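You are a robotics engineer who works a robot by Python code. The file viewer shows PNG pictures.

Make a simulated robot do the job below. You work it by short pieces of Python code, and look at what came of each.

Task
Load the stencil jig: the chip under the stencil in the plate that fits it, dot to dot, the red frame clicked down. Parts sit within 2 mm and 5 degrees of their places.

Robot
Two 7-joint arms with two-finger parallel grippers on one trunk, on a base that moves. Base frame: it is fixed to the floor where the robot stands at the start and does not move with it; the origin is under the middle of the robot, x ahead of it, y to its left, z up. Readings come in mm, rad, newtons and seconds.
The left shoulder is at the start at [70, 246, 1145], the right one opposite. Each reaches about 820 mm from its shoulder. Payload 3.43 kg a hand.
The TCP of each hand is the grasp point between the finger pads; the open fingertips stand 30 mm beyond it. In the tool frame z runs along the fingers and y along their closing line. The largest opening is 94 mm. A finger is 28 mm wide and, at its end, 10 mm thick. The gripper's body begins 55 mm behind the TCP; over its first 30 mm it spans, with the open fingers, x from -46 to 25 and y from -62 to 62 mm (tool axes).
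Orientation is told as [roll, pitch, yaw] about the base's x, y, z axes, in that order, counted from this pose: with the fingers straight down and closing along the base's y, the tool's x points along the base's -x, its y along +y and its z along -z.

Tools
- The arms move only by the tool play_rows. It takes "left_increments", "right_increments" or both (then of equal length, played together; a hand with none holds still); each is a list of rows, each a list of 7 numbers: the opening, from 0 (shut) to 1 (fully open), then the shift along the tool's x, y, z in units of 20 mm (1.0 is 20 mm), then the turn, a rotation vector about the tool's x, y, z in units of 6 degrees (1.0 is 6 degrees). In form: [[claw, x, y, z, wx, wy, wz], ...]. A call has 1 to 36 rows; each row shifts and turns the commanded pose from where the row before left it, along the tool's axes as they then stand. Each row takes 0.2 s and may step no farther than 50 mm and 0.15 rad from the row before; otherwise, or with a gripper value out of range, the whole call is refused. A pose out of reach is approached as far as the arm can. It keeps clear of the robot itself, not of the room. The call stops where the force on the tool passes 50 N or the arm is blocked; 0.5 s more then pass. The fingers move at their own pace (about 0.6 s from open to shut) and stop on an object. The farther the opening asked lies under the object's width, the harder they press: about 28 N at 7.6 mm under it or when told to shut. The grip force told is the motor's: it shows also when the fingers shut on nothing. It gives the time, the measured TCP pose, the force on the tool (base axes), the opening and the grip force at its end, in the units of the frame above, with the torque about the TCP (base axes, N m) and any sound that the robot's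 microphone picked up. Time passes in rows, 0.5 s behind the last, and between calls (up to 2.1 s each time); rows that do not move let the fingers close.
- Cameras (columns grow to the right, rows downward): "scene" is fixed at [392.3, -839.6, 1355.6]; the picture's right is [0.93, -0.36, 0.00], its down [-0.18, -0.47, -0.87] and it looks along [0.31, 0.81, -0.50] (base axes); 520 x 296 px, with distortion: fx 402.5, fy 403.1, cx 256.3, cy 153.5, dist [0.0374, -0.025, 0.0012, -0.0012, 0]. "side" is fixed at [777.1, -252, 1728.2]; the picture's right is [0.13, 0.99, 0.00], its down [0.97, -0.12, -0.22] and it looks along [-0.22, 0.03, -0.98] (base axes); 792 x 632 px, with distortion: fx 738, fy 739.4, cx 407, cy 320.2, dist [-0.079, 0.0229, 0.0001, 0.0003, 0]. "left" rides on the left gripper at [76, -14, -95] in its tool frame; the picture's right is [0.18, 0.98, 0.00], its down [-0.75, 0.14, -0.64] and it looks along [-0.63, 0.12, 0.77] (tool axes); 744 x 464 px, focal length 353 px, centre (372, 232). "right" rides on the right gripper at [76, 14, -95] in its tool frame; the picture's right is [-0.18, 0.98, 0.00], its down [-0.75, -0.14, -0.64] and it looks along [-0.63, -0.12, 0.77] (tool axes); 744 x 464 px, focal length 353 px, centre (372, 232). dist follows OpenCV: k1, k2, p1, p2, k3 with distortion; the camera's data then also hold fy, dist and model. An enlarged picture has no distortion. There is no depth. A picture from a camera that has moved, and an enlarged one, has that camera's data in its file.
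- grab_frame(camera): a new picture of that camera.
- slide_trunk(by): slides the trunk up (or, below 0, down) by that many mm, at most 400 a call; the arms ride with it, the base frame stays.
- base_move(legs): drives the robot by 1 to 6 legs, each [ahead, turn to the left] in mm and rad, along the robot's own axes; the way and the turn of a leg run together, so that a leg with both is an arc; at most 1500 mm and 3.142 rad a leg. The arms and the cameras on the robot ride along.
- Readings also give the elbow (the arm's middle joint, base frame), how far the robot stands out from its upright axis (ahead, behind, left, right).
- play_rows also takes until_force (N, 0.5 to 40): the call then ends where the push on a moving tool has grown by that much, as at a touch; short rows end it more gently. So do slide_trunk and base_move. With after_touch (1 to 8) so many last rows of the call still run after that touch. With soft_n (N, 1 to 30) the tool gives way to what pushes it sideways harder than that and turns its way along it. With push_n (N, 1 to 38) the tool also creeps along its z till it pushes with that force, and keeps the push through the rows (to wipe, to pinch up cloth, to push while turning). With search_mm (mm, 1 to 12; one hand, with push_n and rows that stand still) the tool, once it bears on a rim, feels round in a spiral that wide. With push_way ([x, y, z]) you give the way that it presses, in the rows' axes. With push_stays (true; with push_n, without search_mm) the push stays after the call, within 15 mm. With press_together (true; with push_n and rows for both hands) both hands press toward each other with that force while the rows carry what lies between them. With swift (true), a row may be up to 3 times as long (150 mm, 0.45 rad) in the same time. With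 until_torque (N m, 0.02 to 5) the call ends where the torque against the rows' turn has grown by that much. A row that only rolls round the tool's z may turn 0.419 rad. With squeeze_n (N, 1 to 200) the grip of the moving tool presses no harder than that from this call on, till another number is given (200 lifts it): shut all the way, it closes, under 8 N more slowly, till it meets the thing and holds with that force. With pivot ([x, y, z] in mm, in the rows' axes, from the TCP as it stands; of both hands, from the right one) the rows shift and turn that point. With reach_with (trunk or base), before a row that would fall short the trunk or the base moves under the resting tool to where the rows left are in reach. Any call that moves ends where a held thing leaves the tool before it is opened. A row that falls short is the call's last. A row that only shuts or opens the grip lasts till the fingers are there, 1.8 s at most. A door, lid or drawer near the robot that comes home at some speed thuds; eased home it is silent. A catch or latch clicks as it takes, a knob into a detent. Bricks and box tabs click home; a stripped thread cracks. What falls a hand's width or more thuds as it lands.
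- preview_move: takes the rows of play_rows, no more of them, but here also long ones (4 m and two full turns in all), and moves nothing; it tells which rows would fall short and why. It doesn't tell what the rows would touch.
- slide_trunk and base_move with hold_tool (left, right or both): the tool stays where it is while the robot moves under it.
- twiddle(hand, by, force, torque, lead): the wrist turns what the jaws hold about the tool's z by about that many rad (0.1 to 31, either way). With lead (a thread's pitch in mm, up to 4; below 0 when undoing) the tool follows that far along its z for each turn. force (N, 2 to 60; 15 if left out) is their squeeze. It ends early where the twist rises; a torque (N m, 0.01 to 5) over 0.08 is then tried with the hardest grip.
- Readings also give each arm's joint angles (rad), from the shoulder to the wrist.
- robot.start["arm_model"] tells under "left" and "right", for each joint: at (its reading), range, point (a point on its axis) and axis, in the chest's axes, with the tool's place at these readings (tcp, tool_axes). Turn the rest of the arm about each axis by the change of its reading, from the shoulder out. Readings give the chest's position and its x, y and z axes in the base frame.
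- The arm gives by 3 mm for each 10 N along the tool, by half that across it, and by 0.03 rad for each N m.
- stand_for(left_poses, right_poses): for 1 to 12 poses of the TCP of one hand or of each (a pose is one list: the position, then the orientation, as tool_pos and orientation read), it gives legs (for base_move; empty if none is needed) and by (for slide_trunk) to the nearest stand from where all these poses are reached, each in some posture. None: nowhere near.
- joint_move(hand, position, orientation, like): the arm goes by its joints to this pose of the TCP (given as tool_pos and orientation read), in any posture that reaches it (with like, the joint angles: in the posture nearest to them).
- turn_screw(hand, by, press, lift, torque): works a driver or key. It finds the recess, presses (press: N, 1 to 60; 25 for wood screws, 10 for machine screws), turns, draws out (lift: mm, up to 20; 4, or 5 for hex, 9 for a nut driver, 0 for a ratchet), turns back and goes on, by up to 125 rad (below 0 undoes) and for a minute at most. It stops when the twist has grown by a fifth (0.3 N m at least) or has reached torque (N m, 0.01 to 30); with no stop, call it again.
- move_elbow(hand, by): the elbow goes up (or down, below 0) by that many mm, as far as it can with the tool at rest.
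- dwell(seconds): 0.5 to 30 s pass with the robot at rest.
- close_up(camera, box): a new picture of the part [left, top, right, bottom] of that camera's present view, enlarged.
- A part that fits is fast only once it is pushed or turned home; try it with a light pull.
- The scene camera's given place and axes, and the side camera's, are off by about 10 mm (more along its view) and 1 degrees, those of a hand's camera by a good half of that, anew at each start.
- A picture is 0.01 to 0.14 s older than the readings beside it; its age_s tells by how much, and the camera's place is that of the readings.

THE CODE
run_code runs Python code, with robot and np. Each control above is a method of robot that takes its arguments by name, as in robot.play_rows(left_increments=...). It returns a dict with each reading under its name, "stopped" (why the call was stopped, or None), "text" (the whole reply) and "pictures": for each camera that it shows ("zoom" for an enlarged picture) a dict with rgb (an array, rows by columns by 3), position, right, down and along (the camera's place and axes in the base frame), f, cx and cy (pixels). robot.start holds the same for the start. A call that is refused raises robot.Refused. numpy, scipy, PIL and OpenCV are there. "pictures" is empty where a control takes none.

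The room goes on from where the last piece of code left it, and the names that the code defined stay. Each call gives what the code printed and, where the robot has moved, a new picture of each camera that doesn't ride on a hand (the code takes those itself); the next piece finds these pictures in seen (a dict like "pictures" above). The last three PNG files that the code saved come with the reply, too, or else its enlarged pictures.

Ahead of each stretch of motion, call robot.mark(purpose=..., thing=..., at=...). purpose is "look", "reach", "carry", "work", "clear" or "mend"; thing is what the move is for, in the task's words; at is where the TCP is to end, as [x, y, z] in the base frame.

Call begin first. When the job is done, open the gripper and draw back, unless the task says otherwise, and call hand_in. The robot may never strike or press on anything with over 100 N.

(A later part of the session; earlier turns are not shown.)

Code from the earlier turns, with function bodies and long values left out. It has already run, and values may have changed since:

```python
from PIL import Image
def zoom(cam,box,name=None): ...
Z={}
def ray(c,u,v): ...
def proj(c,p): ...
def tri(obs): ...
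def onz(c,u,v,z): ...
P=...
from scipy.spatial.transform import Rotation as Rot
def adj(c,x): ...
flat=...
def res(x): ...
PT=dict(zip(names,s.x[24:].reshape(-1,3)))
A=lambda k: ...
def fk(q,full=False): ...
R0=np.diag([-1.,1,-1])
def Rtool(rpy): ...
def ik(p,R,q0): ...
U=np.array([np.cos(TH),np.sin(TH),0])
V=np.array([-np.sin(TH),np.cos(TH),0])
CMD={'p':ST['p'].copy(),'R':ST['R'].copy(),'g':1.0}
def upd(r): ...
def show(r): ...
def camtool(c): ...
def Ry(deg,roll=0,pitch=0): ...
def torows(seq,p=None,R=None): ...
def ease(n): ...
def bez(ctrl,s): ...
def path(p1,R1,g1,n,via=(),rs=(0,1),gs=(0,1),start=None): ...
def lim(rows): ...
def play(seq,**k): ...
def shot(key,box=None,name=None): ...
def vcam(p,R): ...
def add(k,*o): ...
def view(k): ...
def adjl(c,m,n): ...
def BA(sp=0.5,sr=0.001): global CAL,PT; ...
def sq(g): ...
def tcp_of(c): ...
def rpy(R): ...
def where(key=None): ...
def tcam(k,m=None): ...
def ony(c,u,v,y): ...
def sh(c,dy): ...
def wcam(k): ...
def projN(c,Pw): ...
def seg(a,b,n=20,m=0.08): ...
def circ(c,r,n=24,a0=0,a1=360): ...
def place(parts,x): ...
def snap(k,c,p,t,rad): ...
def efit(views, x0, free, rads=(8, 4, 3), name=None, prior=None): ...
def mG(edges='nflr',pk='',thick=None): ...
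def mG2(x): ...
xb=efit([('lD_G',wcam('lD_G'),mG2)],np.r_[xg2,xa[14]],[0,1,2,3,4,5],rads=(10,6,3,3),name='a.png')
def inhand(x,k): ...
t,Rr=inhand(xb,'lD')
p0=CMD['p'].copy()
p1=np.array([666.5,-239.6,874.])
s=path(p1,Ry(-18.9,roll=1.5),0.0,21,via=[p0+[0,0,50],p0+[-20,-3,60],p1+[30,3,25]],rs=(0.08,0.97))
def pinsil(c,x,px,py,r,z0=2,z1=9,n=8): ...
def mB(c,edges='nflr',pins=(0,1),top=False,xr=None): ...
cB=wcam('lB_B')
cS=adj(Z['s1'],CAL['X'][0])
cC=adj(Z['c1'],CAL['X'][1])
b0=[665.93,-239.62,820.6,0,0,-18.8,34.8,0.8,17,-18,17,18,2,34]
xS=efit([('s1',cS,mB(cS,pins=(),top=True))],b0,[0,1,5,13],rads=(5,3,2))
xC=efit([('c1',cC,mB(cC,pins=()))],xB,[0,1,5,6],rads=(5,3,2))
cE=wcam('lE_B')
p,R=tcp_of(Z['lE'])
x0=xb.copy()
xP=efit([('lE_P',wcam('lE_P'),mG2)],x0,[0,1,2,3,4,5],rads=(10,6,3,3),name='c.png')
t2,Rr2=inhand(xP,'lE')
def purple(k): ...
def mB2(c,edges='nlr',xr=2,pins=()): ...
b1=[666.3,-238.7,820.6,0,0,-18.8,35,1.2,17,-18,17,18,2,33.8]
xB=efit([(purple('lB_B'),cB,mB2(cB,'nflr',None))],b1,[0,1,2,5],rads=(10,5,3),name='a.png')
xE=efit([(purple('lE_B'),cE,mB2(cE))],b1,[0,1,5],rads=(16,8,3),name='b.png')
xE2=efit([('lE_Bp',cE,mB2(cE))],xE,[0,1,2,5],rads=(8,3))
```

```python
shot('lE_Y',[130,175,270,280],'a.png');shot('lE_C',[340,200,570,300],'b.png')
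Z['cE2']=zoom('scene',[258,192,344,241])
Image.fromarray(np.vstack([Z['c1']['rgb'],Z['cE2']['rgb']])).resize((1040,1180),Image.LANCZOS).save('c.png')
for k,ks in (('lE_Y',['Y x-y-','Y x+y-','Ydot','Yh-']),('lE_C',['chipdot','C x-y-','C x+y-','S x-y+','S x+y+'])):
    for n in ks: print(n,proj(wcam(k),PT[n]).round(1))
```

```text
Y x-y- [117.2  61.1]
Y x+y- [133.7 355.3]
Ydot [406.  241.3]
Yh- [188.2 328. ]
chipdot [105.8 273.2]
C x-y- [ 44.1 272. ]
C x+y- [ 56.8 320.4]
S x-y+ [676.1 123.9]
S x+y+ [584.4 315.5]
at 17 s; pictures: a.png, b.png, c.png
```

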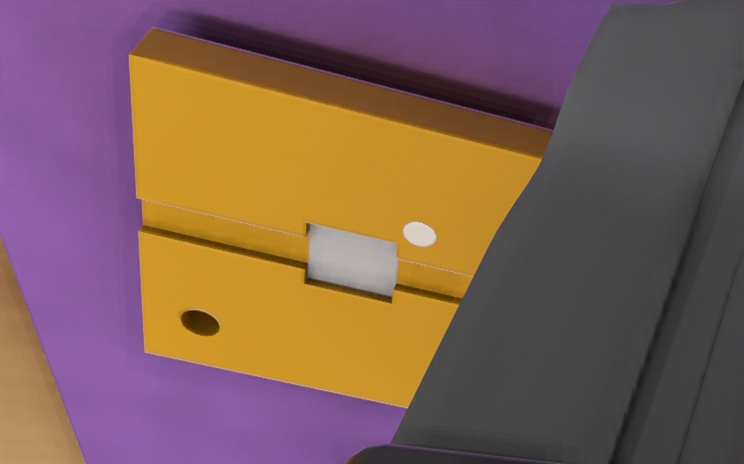

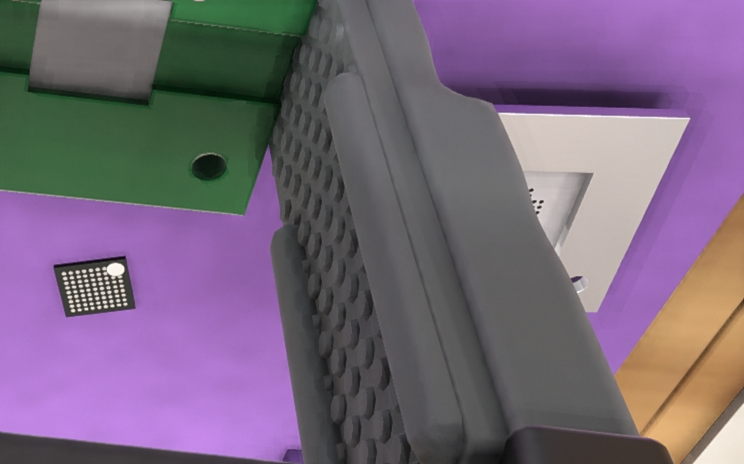

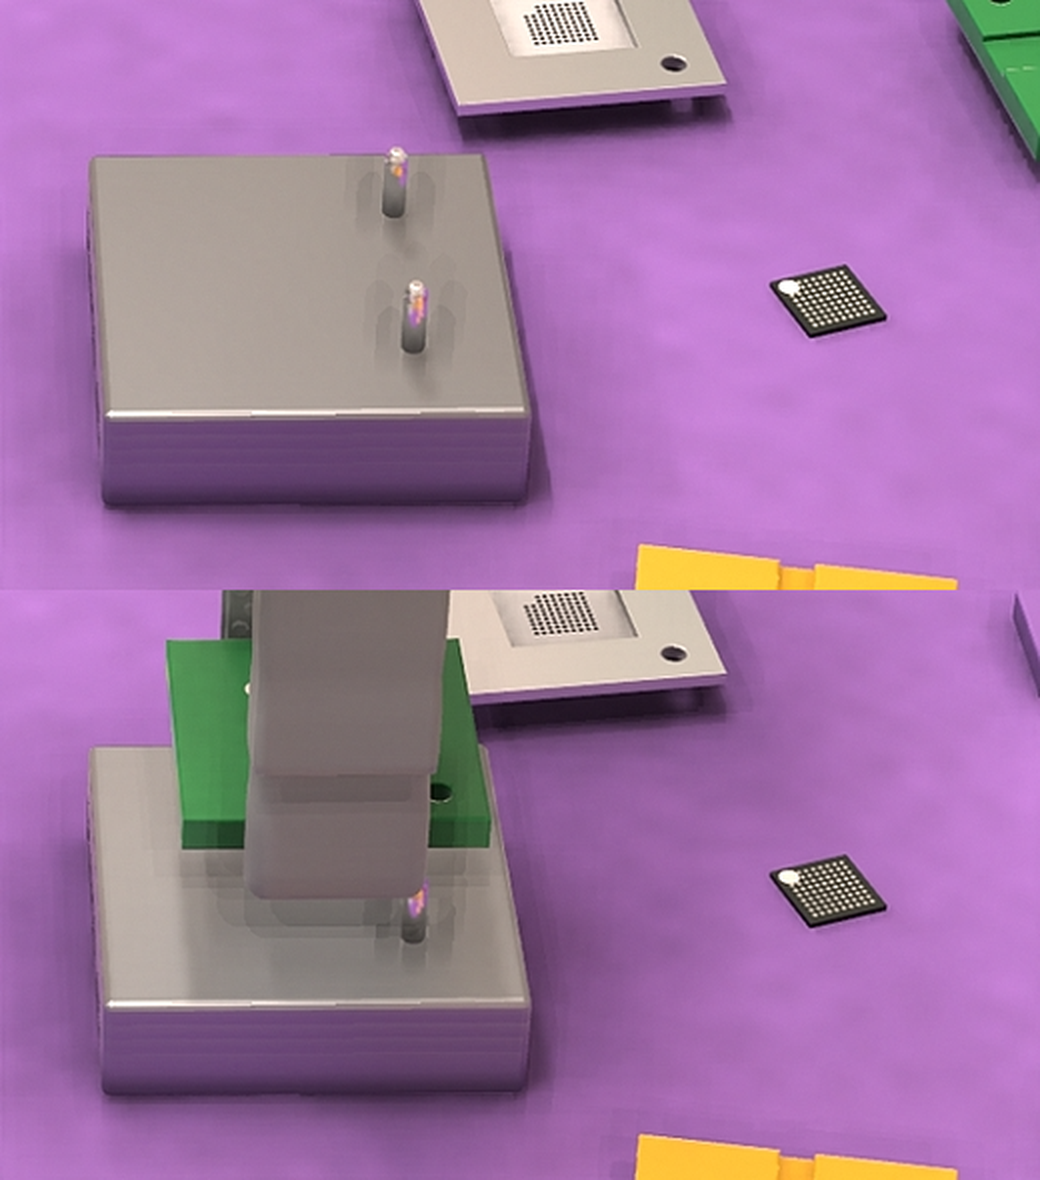

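```python
for k,uv in {'Y x-y-':(129,55),'Y x+y-':(145,352),'Ydot':(419.5,234.5),'Yh-':(200,322)}.items(): add(k,'lE_Y',*uv)
for k,uv in {'chipdot':(116,269.5),'C x-y-':(54,269),'C x+y-':(66,317),'C x+y+':(135.5,308.5),'S x-y+':(689,118),'S x+y+':(597,312)}.items(): add(k,'lE_C',*uv)
add('matFL','lE',698,49)
# pixel-centre convention: drop the vague shiny corners of the jig
for k in [k for k in P if k.startswith(('B ','box','board','tab'))]: P.pop(k)
flat[1]=['pin-','pin+']
sd,nm=BA(0.8,0.001)
for g in 'YGRSC': print(g,*[np.round(a,2) for a in sq(g)])
print(CAL['views'])
d=(94.1-69.3)/2
print('notch L',tri([(tcam('fL94'),432,94),(sh(tcam('fL69'),-d),425,99)]))
print('notch R',tri([(tcam('fR94'),306,71),(sh(tcam('fR69'),d),340,72)]))
cC=adj(Z['cE2'],CAL['X'][1]);cC0=adj(Z['c1'],CAL['X'][1])
xCb=efit([('c1',cC0,mB(cC0,edges=''))],np.r_[PT['pin-']*0+[666,-239,821],b1[3:]],[0,1,12],rads=(8,4,2))
def mGs(x):
    h=x[6];th=x[14];return [seg([-h,-h,0],[-h,h,0],20),seg([h,-h,0],[h,h,0],20),seg([-h,h,0],[-18,h,0],5),seg([-h,-h,-th],[-15,-h,-th],6),seg([16,-h,-th],[h,-h,-th],6)]
x0=xP.copy();x0[:3]=xCb[:3]+xP[:3]-xE2[:3]
xCp=efit([('cE2',cC,mGs)],x0,[0,2],rads=(8,4,2),name='a.png')
print('scene: du',(xCp[:3]-xCb[:3])@U,'dz',xCp[2]-xCb[2],' hand: du',(xP[:3]-xE2[:3])@U,'dv',(xP[:3]-xE2[:3])@V,'dz',xP[2]-xE2[2])
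```

```text
rms 0.6240464208282982
[[  0.2   -0.54  -2.6   -0.01   0.06   0.36]
 [  0.99  10.01 -11.67  -0.43  -0.14   1.13]
 [  0.43   1.01   0.82   0.06   0.04   0.69]
 [ -8.1   -4.6    7.94  -0.1    0.32  -0.31]]
mount sd [0.79 0.85 3.18] [0.08 0.1  0.13]
[[-0.34  0.02  0.04 -0.    0.01 -0.  ]
 [ 0.16  0.22 -0.1  -0.    0.   -0.01]
 [ 0.3  -1.15 -0.09 -0.   -0.   -0.03]
 [-0.44  1.04  0.26  0.01 -0.    0.05]
 [ 0.48 -0.13 -0.16 -0.   -0.   -0.01]]
Y [ 704.03 -344.93  813.93] -28.92 49.81 50.13
G [ 839.52 -218.22  813.87] -10.86 49.88 49.89
R [ 787.24 -358.62  809.31] -17.33 55.92 56.1
S [ 747.65 -171.65  810.32] -11.9 49.93 49.98
C [ 760.53 -253.67  802.04] -0.11 14.92 14.96
[(np.float64(509.8), np.float64(19.1), np.float64(1252.8)), (np.float64(511.4), np.float64(-450.9), np.float64(1252.6)), (np.float64(589.8), np.float64(-229.7), np.float64(969.4)), (np.float64(641.0), np.float64(-349.6), np.float64(1050.2)), (np.float64(839.2), np.float64(-295.6), np.float64(964.5))]
notch L (array([ 13.43075491, -51.3705338 ,  30.22387021]), [0.1, 0.1])
notch R (array([13.63166334, 50.40229991, 30.26922458]), [0.0, 0.0])
   fit [20743.96 34785.04   821.       0.       0.     -18.8     35.       1.2     17.     -18.      17.      18.    2471.41    33.8 ] med|res| px 0.5 n 5
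numpy/_core/fromnumeric.py:3860: RuntimeWarning: Mean of empty slice.
  return _methods._mean(a, axis=axis, dtype=dtype,
numpy/_core/_methods.py:144: RuntimeWarning: invalid value encountered in scalar divide
  ret = ret.dtype.type(ret / rcount)
   fit [20746.55 34784.87   850.62    -0.65     0.29   -18.57    24.95    17.06    17.97     2.33   -10.45    10.49     1.99     7.84     6.  ] med|res| px nan n 0
scene: du 2.5123367175028086 dz 29.62421040130289  hand: du 2.512336717502706 dv 0.6573635651026014 dz 29.624210401302776
at 17 s; pictures: a.png
```

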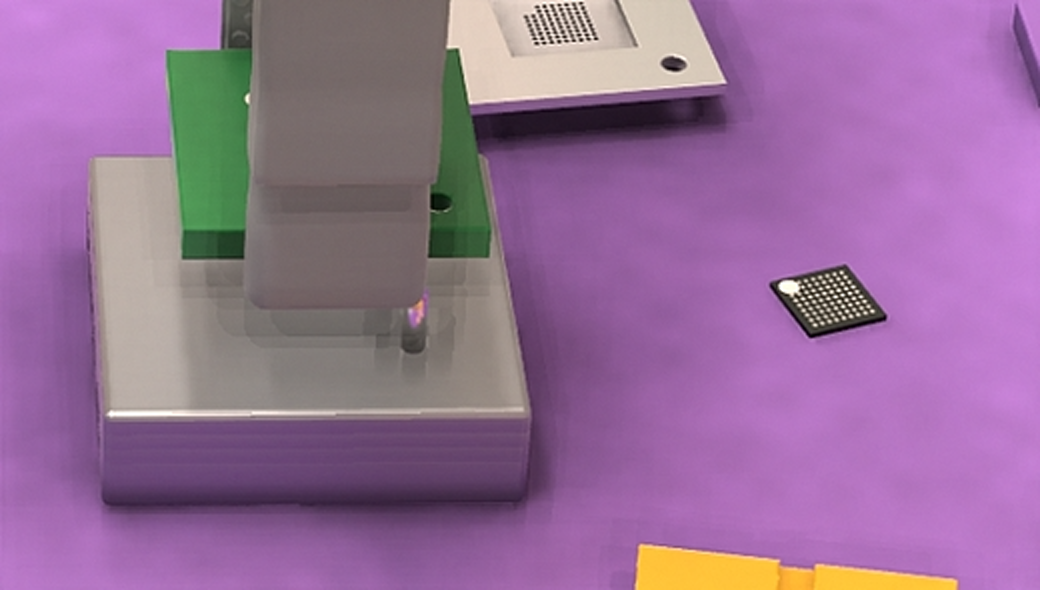

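```python
MOUNT=np.r_[0.4,1.5,0.6,CAL['X'][2][3:]]
def onv(c,u,v,vv):
    o,d=ray(c,u,v);return o+d*(vv-o@V)/(d@V)
vp=PT['pin-']@V
a=onv(cC0,416/2,286/2,vp);b=onv(cC0,413.5/2,345/2,vp);h=onv(cC,439.5/2,202/2,vp+0.66)
print('pin tip u,z',a@U,a[2],'foot',b@U,b[2],'hole',h@U,h[2])
def measB(k,x0,xr=-8):
    c=wcam(k);kp=purple(k);x=efit([(kp,c,mB2(c,xr=xr))],x0,[0,1,5],rads=(20,10,4));return efit([(kp,c,mB2(c,xr=xr))],x,[0,1,2,5],rads=(6,3))
xE2=measB('lE_B',xE2);xP=efit([('lE_P',wcam('lE_P'),mG2)],xP,[0,1,2,3,4,5],rads=(10,6,3,3))
def rel(xp,xb):
    Rb=Rot.from_euler('xyz',xb[3:6],degrees=True);Rp=Rot.from_euler('xyz',xp[3:6],degrees=True)
    return Rb.inv().apply(xp[:3]-xb[:3]),(Rb.inv()*Rp).as_euler('xyz',degrees=True)
print(rel(xP,xE2))
```

```text
pin tip u,z 724.7399748275395 833.6456849662362 foot 724.9485998746094 821.1821757671764 hole 727.8010487991695 850.5044562632665
   fit [ 665.98 -237.64  821.29    0.      0.    -18.74   35.      1.2    17.    -18.     17.     18.      2.     33.8 ] med|res| px 0.25 n 72
   fit [ 665.93 -237.64  821.44    0.      0.    -18.74   35.      1.2    17.    -18.     17.     18.      2.     33.8 ] med|res| px 0.03 n 72
   fit [ 668.54 -237.86  851.05   -0.6     0.39  -18.49   24.95   17.06   17.97    2.33  -10.45   10.49    1.99    7.84    6.  ] med|res| px 0.26 n 163
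(array([ 2.54132467,  0.62912746, 29.60948622]), array([-0.60037585,  0.39014169,  0.24789758]))
at 17 s; pictures: none, as the robot has not moved
```

```python
def xR(x): return Rot.from_euler('xyz',x[3:6],degrees=True).as_matrix()
def goal(xp,xb,off,k,gain=1.0):
    # new commanded pose that takes the held part from xp to xb's frame + off
    p,R=tcp_of(Z[k]);Rd=Rot.from_euler('z',xb[5],degrees=True).as_matrix();dR=Rd@xR(xp).T
    pn=xb[:3]+Rd@np.array(off,float)+dR@(p-xp[:3])
    return CMD['p']+(pn-p),dR@CMD['R']
def held(kprev,xprev,k):
    t,Rr=inhand(xprev,kprev);p,R=tcp_of(Z[k]);x=xprev.copy();x[:3]=p+R@t;x[3:6]=Rot.from_matrix(R@Rr).as_euler('xyz',degrees=True);return x
p1,R1=goal(xP,xE2,[-0.1,0,21.5],'lE');print(p1,rpy(R1))
robot.mark(purpose='carry',thing='green plate',at=p1.round(1).tolist())
r=play(path(p1,R1,0.0,4));where('lF')
shot('lF_P',[260,110,490,253]);shot('lF_B',[260,40,490,183])
xF=measB('lF_B',xE2);xPF=efit([('lF_P',wcam('lF_P'),mG2)],held('lE',xP,'lF'),[0,1,2,3,4,5],rads=(6,3,3),name='a.png')
print(rel(xPF,xF));Z['cF']=zoom('scene',[258,192,344,241],'b.png')
```

```text
[ 663.56502289 -239.52203953  865.87152353] [  2.10315116  -0.38583714 -19.15197254]
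t 18.1 stop None pos [662.8, -239.2, 865.9] rpy deg [  2.01  -0.52 -19.25] F [0.6, -0.5, -0.6] T [-0.02, -0.02, -0.02] w 49.5 gf 28.1
   q [2.433, 0.112, 0.003, 1.986, -0.14, -0.541, 0.845] el [559.4, -109.2, 1343.4] chest [163.5, -75.0, 1145.2]
   | left joints allow a turn about the tool's z of: [4.712, -2.443]
   meas-cmd [-0.77  0.32  0.03] [-0.14 -0.09 -0.1 ]
   cam-TCP [ 663.76 -239.06  866.37] [  2.05  -0.45 -19.25]  minus cmd [0.2  0.47 0.5 ] [-0.07 -0.05 -0.1 ]
   fit [ 667.45 -237.99  821.44    0.      0.    -18.77   35.      1.2    17.    -18.     17.     18.      2.     33.8 ] med|res| px 0.51 n 72
   fit [ 667.32 -237.99  821.81    0.      0.    -18.8    35.      1.2    17.    -18.     17.     18.      2.     33.8 ] med|res| px 0.13 n 72
   fit [ 665.48 -238.61  842.98   -0.11   -0.05  -18.98   24.95   17.06   17.97    2.33  -10.45   10.49    1.99    7.84    6.  ] med|res| px 0.26 n 163
(array([-1.54195131, -1.17942665, 21.16943914]), array([-0.11133367, -0.0487432 , -0.18210034]))
at 18 s; pictures: scene, side, a.png, b.png
```

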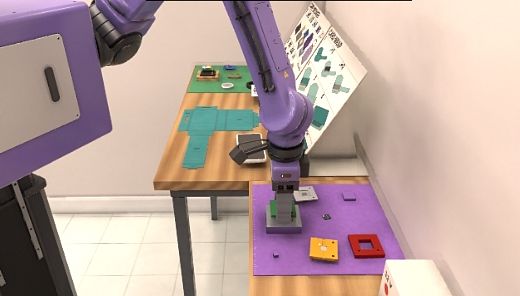

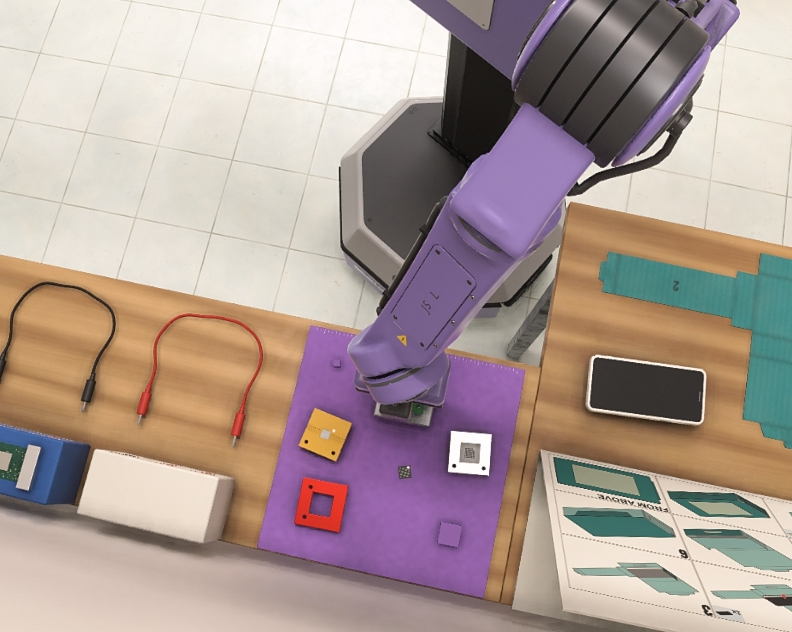

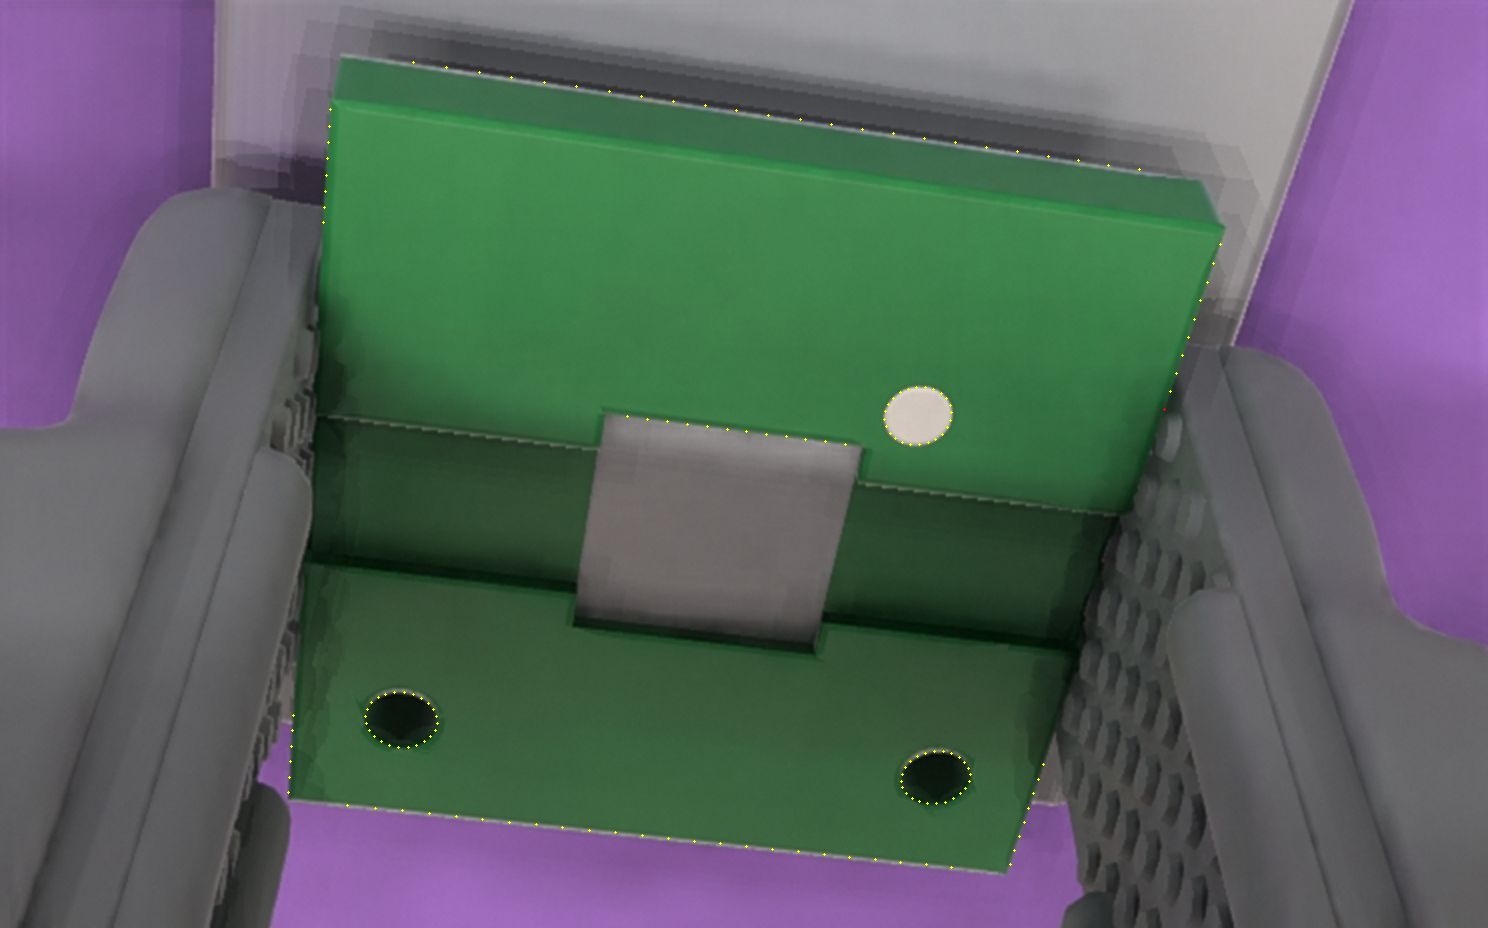

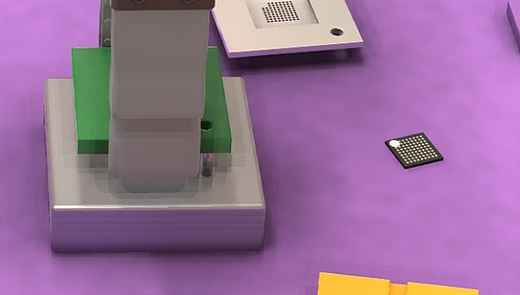

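```python
def measure_plate(key,xprevB,xprevP,kprev):
    where(key);shot(key+'_P',[260,110,490,253]);shot(key+'_B',[250,45,500,201])
    xb_=measB(key+'_B',xprevB);xp_=efit([(key+'_P',wcam(key+'_P'),mG2)],held(kprev,xprevP,key),[0,1,2,3,4,5],rads=(6,3,3))
    print('REL',[a.round(2) for a in rel(xp_,xb_)]);return xb_,xp_
p1,R1=goal(xPF,xF,[-0.1,0,20.5],'lF');print(p1-CMD['p'],rpy(R1))
r=play(path(p1,R1,0.0,2))
xG,xPG=measure_plate('lG',xF,xPF,'lF')
```

```text
[ 1.75071256  0.59691797 -0.67013021] [  2.21434151  -0.3367629  -18.97052599]
t 18.7 stop None pos [663.8, -239.8, 863.8] rpy deg [  2.01  -0.52 -19.25] F [-0.2, -0.6, -0.2] T [0.01, -0.01, -0.02] w 49.5 gf 28.1
   q [2.428, 0.115, 0.002, 1.983, -0.141, -0.539, 0.841] el [558.3, -107.3, 1342.9] chest [163.6, -75.0, 1145.2]
   | left joints allow a turn about the tool's z of: [4.712, -2.443]
   meas-cmd [-1.52 -0.87 -1.4 ] [-0.26 -0.1  -0.28]
   cam-TCP [ 664.46 -240.4   864.19] [  2.    -0.4  -19.24]  minus cmd [-0.86 -1.47 -1.01] [-0.22  0.01 -0.27]
   fit [ 666.38 -239.31  821.81    0.      0.    -18.81   35.      1.2    17.    -18.     17.     18.      2.     33.8 ] med|res| px 0.26 n 72
   fit [ 666.63 -239.49  820.87    0.      0.    -18.82   35.      1.2    17.    -18.     17.     18.      2.     33.8 ] med|res| px 0.13 n 72
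   fit [ 666.14 -239.96  840.8    -0.16    0.02  -18.97   24.95   17.06   17.97    2.33  -10.45   10.49    1.99    7.84    6.  ] med|res| px 0.26 n 163
REL [array([-0.31, -0.61, 19.94]), array([-0.16,  0.02, -0.16])]
at 19 s; pictures: scene, side, 073_zoom.png, 074_zoom.png
```

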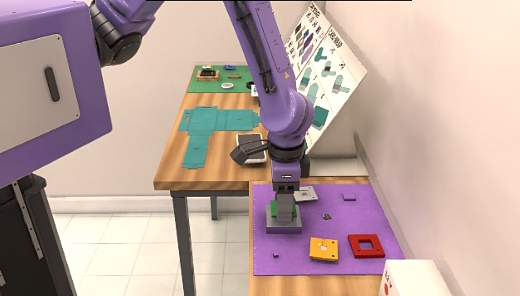

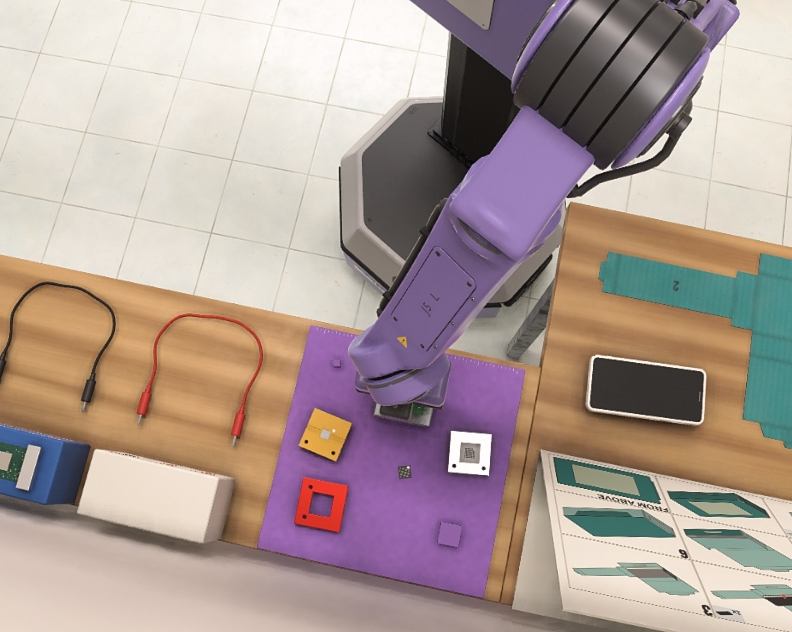

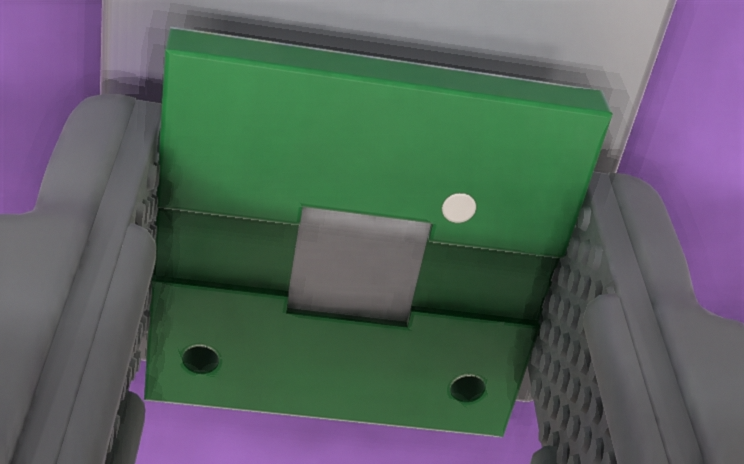

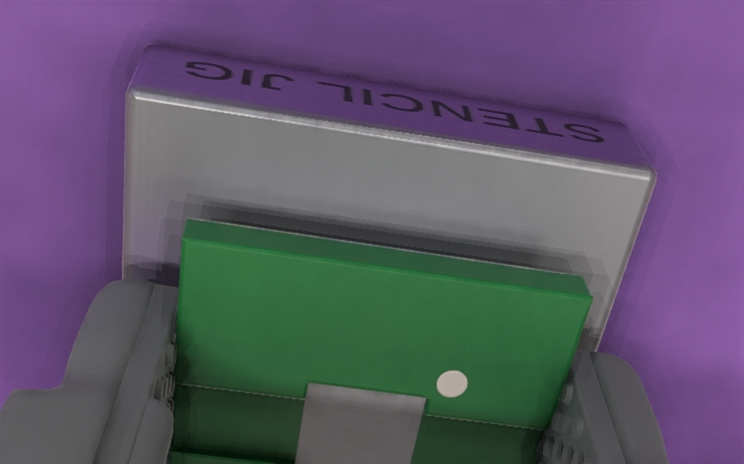

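```python
robot.mark(purpose='carry',thing='green plate',at=[666,-239,850.3])
p0=CMD['p'].copy();d=0.15*U+0.5*V
s=[(0.0,p0+d*min(1,(i+1)/1.5)+[0,0,-z],CMD['R']) for i,z in enumerate([1,2.5,4,6,8.5,11,13,14.2,15.2])]
r=play(s,until_force=6)
xH,xPH=measure_plate('lH',xG,xPG,'lG');Image.fromarray(Z['lH_P']['rgb']).save('a.png');zoom('scene',[258,192,344,241],'b.png')
```

```text
t 21.2 stop stopped in row 9 (left hand): the force on the tool changed by as much as was asked; the commanded pose now lies on the row's line, as far along as the tool got pos [665.4, -238.8, 854.3] rpy deg [  1.66  -0.46 -19.31] F [0.4, -1.9, 0.8] T [-0.08, 0.03, 0.01] w 49.5 gf 27.8
   q [2.398, 0.117, -0.002, 1.976, -0.15, -0.508, 0.827] el [563.2, -110.0, 1334.9] chest [163.3, -75.4, 1145.1]
   | left joints allow a turn about the tool's z of: [4.712, -2.618]
   | stopped in row 9 (left hand): the force on the tool changed by as much as was asked; the commanded pose now lies on the row's line, as far along as the tool got
   meas-cmd [-0.22 -0.3   4.3 ] [-0.56  0.07 -0.34]
   cam-TCP [ 665.02 -238.93  853.77] [  1.84  -0.5  -19.27]  minus cmd [-0.59 -0.43  3.77] [-0.41 -0.03 -0.3 ]
   fit [ 666.92 -239.06  820.87    0.      0.    -18.77   35.      1.2    17.    -18.     17.     18.      2.     33.8 ] med|res| px 0.26 n 67
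   fit [ 666.84 -239.06  821.1     0.      0.    -18.77   35.      1.2    17.    -18.     17.     18.      2.     33.8 ] med|res| px 0.23 n 67
   fit [ 666.75 -238.58  830.3    -0.31    0.1   -19.02   24.95   17.06   17.97    2.33  -10.45   10.49    1.99    7.84    6.  ] med|res| px 0.24 n 153
REL [array([-0.24,  0.42,  9.2 ]), array([-0.31,  0.1 , -0.25])]
at 21 s; pictures: scene, side, a.png, b.png
```

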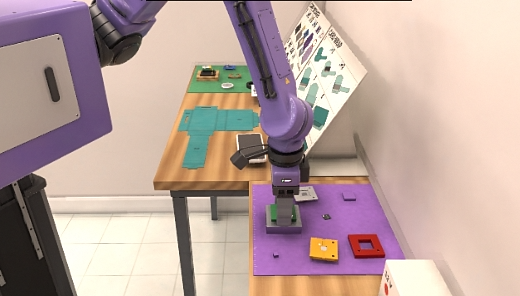

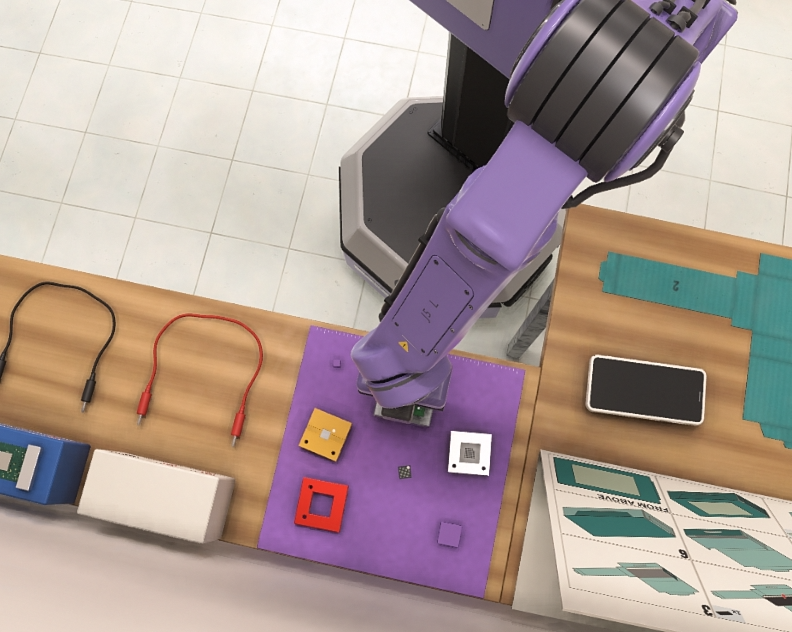

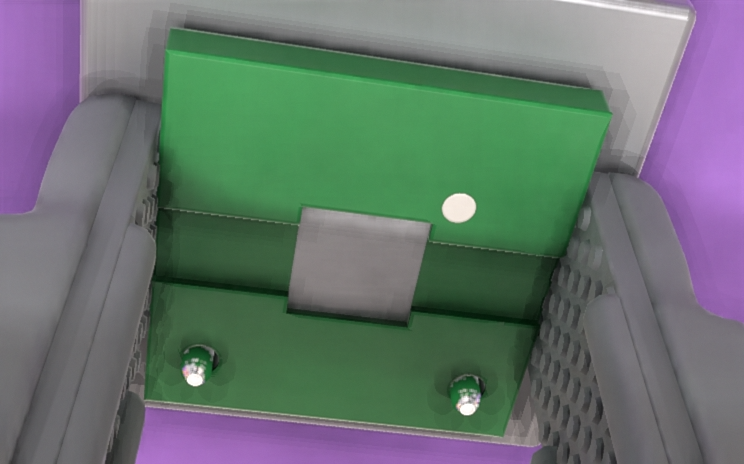

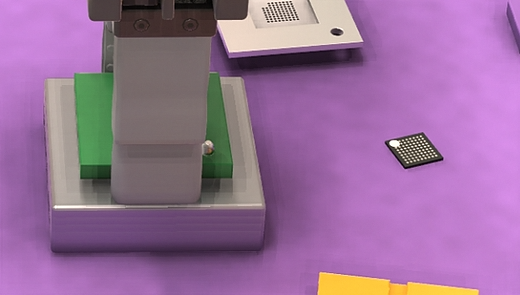

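```python
CMD['p']=CMD['p'].copy();CMD['p'][2]=854.0
p0=CMD['p'].copy();d=0.1*U-0.5*V
robot.mark(purpose='carry',thing='green plate',at=[665,-239,850.8])
s=[(0.0,p0+d+[0,0,-z],CMD['R']) for z in [0.8,1.8,2.7,3.5,4.2]]
r=play(s,until_force=6)
xI,xPI=measure_plate('lI',xH,xPH,'lH');Image.fromarray(Z['lI_P']['rgb']).save('a.png');zoom('scene',[258,192,344,241],'b.png')
```

```text
t 22.4 stop stopped in row 3 (left hand): the force on the tool changed by as much as was asked; the commanded pose now lies on the row's line, as far along as the tool got pos [665.4, -238.9, 854.3] rpy deg [  1.78  -0.4  -19.31] F [0.4, -0.1, 0.0] T [-0.03, 0.01, -0.03] w 49.5 gf 29.0
   q [2.398, 0.113, 0.0, 1.972, -0.145, -0.513, 0.831] el [563.9, -113.4, 1334.6] chest [163.6, -74.9, 1145.1]
   | left joints allow a turn about the tool's z of: [4.712, -2.443]
   | stopped in row 3 (left hand): the force on the tool changed by as much as was asked; the commanded pose now lies on the row's line, as far along as the tool got
   meas-cmd [-0.15  0.1   4.5 ] [-0.44  0.08 -0.34]
   cam-TCP [ 663.41 -238.04  854.24] [  1.95  -0.38 -19.15]  minus cmd [-2.14  0.97  4.44] [-0.26  0.05 -0.18]
   fit [ 665.32 -238.13  821.1     0.      0.    -18.69   35.      1.2    17.    -18.     17.     18.      2.     33.8 ] med|res| px 0.51 n 67
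   fit [ 665.19 -238.09  821.48    0.      0.    -18.68   35.      1.2    17.    -18.     17.     18.      2.     33.8 ] med|res| px 0.12 n 67
   fit [ 665.11 -237.64  830.72   -0.15    0.18  -18.9    24.95   17.06   17.97    2.33  -10.45   10.49    1.99    7.84    6.  ] med|res| px 0.23 n 154
REL [array([-0.22,  0.41,  9.24]), array([-0.15,  0.18, -0.23])]
at 22 s; pictures: scene, side, a.png, b.png
```

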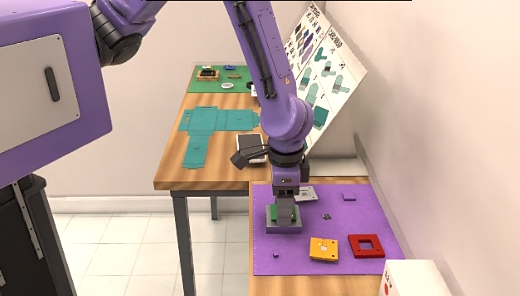

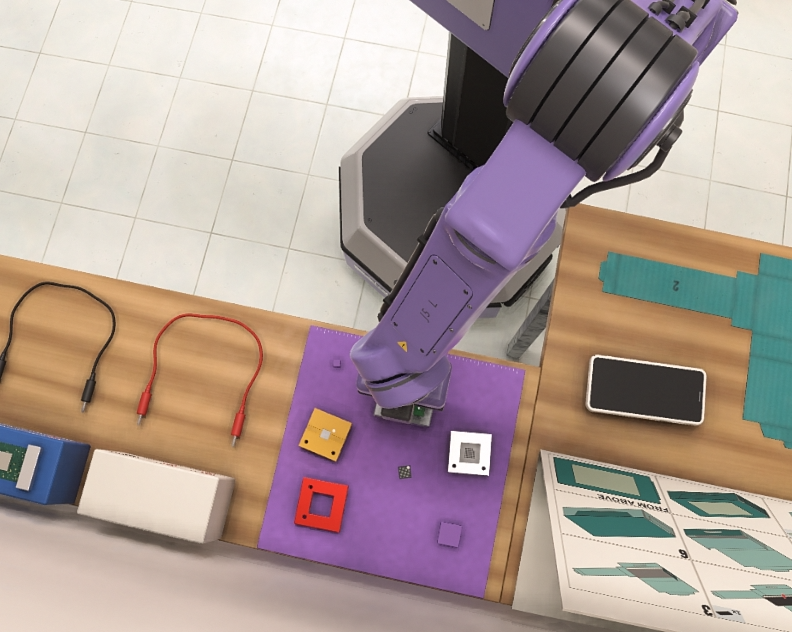

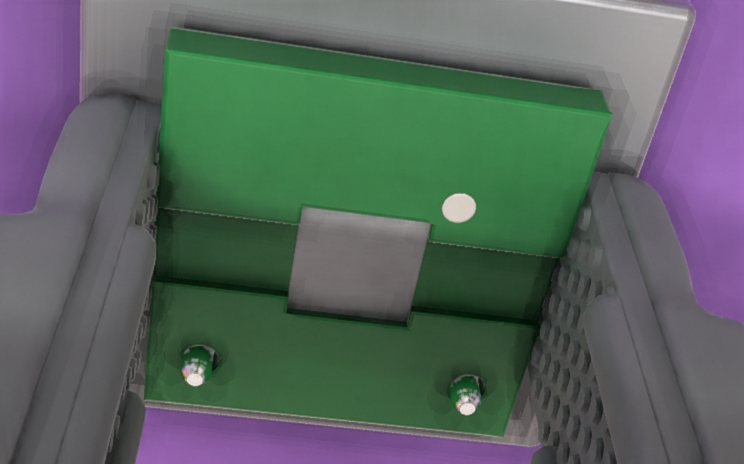

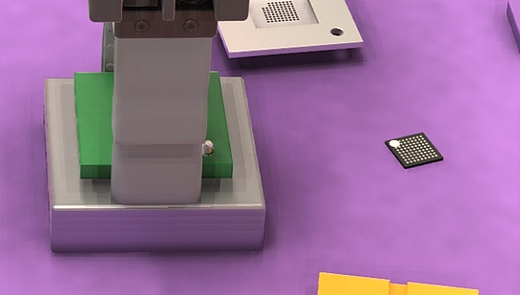

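```python
MOUNT[2]=-1.3
CMD['p']=CMD['p'].copy();CMD['p'][2]=854.2
p0=CMD['p'].copy();Rn=CMD['R']
robot.mark(purpose='clear',thing='green plate',at=[672,-241,884])
s=[(0.57,p0+[0,0,0.1],Rn),(0.62,p0+[0,0,0.3],Rn),(0.65,p0+[0,0,1],Rn)]
s+=path(np.array([672,-241,884.]),Ry(-17),0.65,5,via=[p0+[0,0,22]],start=(s[-1][1],Rn,0.65))
r=play(s)
where('lJ');shot('lJ_P',[250,20,510,182],'a.png');shot('lJ_C',[300,205,424,282],'c.png');zoom('scene',[258,192,344,241],'b.png')
```

```text
t 25.0 stop None pos [672.1, -240.5, 883.0] rpy deg [  0.     0.06 -16.96] F [-0.7, 0.8, -0.6] T [-0.02, 0.02, 0.0] w 61.5 gf 0.1
   q [2.48, 0.164, -0.009, 1.981, -0.105, -0.586, 0.833] el [560.7, -86.9, 1354.6] chest [163.6, -75.0, 1145.2]
   | left joints allow a turn about the tool's z of: [4.712, -2.618]
   meas-cmd [ 0.1  0.5 -1. ] [0.02 0.05 0.04]
   cam-TCP [ 672.17 -240.1   883.96] [ -0.1    0.01 -17.04]  minus cmd [ 0.17  0.9  -0.04] [-0.09  0.04 -0.04]
at 25 s; pictures: scene, side, a.png, c.png, b.png
```

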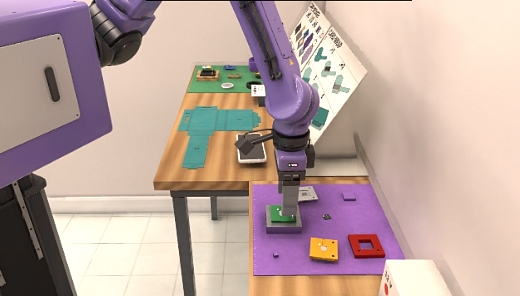

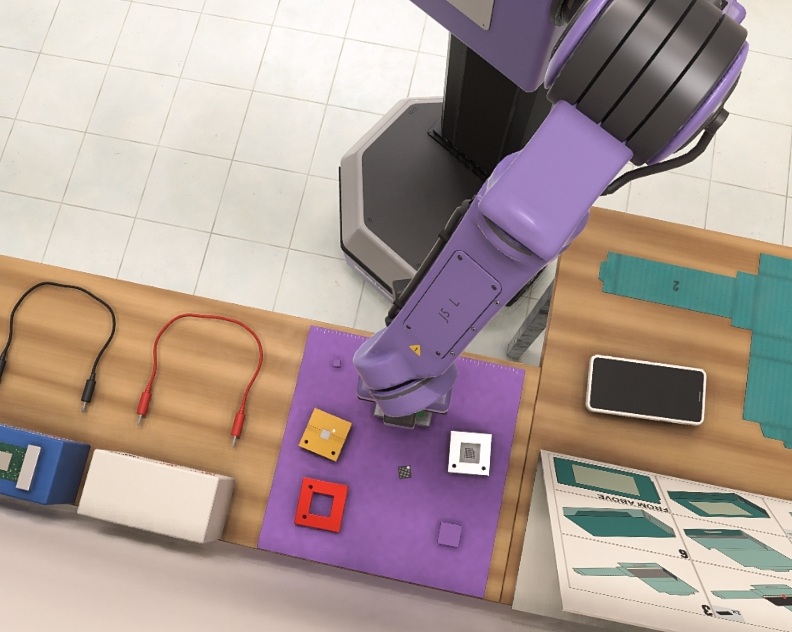

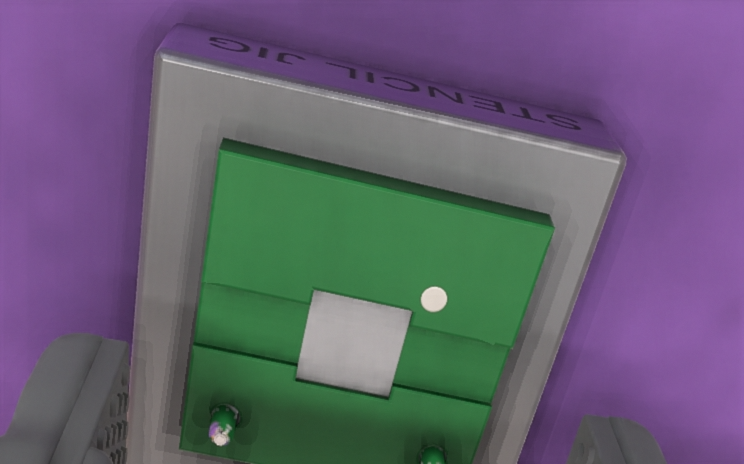

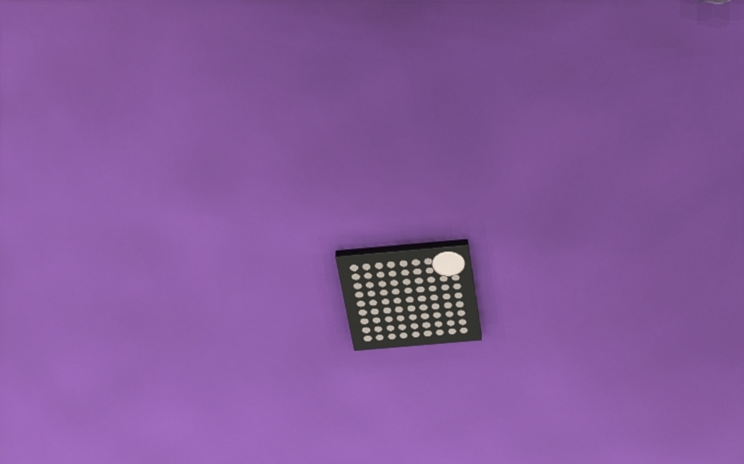

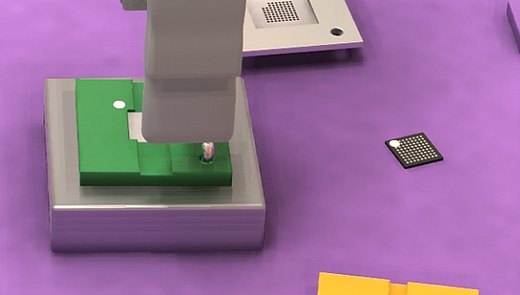

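```python
shot('lJ_P2',[255,45,505,201]);shot('lJ_K',[310,100,434,177],'c.png')
x0=xI.copy();x0[2]+=2;x0[:2]=666.3,-238.5
xJ=measB('lJ_P',x0,xr=20)
def mG3(x):
    h,hx,hy,hr,dx,dy,dr,pk_=x[6:14];th=x[14]
    return [circ([dx,dy,0.1],dr),seg([h,-h,0],[h,h,0],24),seg([-pk_,-pk_,0],[-pk_,pk_,0],12),seg([-h,-h,-th],[-h,h,-th],24),seg([-h,h,0],[-6,h,0],10),seg([-h,-h,0],[-6,-h,0],8),seg([6,h,0],[h,h,0],8),seg([6,-h,0],[h,-h,0],6)]
x0=xPI.copy();x0[:6]=xJ[:6];x0[2]+=6.4
xPJ=efit([('lJ_P2',wcam('lJ_P2'),mG3)],x0,[0,1,2,3,4,5],rads=(8,4,3),name='a.png');print('REL',[a.round(2) for a in rel(xPJ,xJ)])
# chip frame: dot at (-x,+y); x[6] half, x[7] thickness, x[8] pitch, x[9] ball r, x[10] dot offset, x[11] dot r, x[12] dot height
def mC(edges,balls=True,bottom=''):
    def m(x):
        h,th,pi,br,do,dr,dz=x[6:13];o=[circ([-do,do,dz],dr,20)]
        for e,a,b in(('n',[-h,-h],[-h,h]),('f',[h,-h],[h,h]),('l',[-h,h],[h,h]),('r',[-h,-h],[h,-h])):
            if e in edges:o.append(seg(a+[0],b+[0],16))
            if e in bottom:o.append(seg(a+[-th],b+[-th],16))
        if balls:
            for i in range(-4,5,2):
                for j in range(-4,5,2):
                    if not(i<=-2 and j>=2):o.append(circ([i*pi,j*pi,0.05],br,6))
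        return o
    return m
c0=[760.5,-253.7,804.1,0,0,-0.1,7.47,1.3,1.4,0.42,5,2,0.3]
cc=wcam('lC_C')
xc=efit([('lC_C',cc,mC('nl',False,'rf'))],c0,[0,1,5,6,7,10,11],rads=(16,8,4))
xc=efit([('lC_C',cc,mC('nl',True,'rf'))],xc,[0,1,5,6,7,8,9,10,11,12],rads=(4,3,2),name='b.png')
```

```text
fit [ 666.64 -238.87  823.48    0.      0.    -18.87   35.      1.2    17.    -18.     17.     18.      2.     33.8 ] med|res| px 0.48 n 72
   fit [ 666.52 -238.85  824.05    0.      0.    -18.88   35.      1.2    17.    -18.     17.     18.      2.     33.8 ] med|res| px 0.21 n 71
   fit [ 666.76 -238.43  830.17    0.2     0.11  -19.67   24.95   17.06   17.97    2.33  -10.45   10.49    1.99    7.84    6.  ] med|res| px 0.22 n 111
REL [array([0.1 , 0.47, 6.12]), array([ 0.2 ,  0.11, -0.79])]
   fit [ 759.72 -253.59  804.1     0.      0.     -0.32    7.76   -1.27    1.4     0.42    5.19    1.81    0.3 ] med|res| px 0.2 n 84
   fit [ 759.46 -253.35  804.1     0.      0.     -0.28    7.5    -0.1     1.4     0.42    5.02    1.81    0.1 ] med|res| px 0.14 n 210
at 25 s; pictures: c.png, a.png, b.png
```

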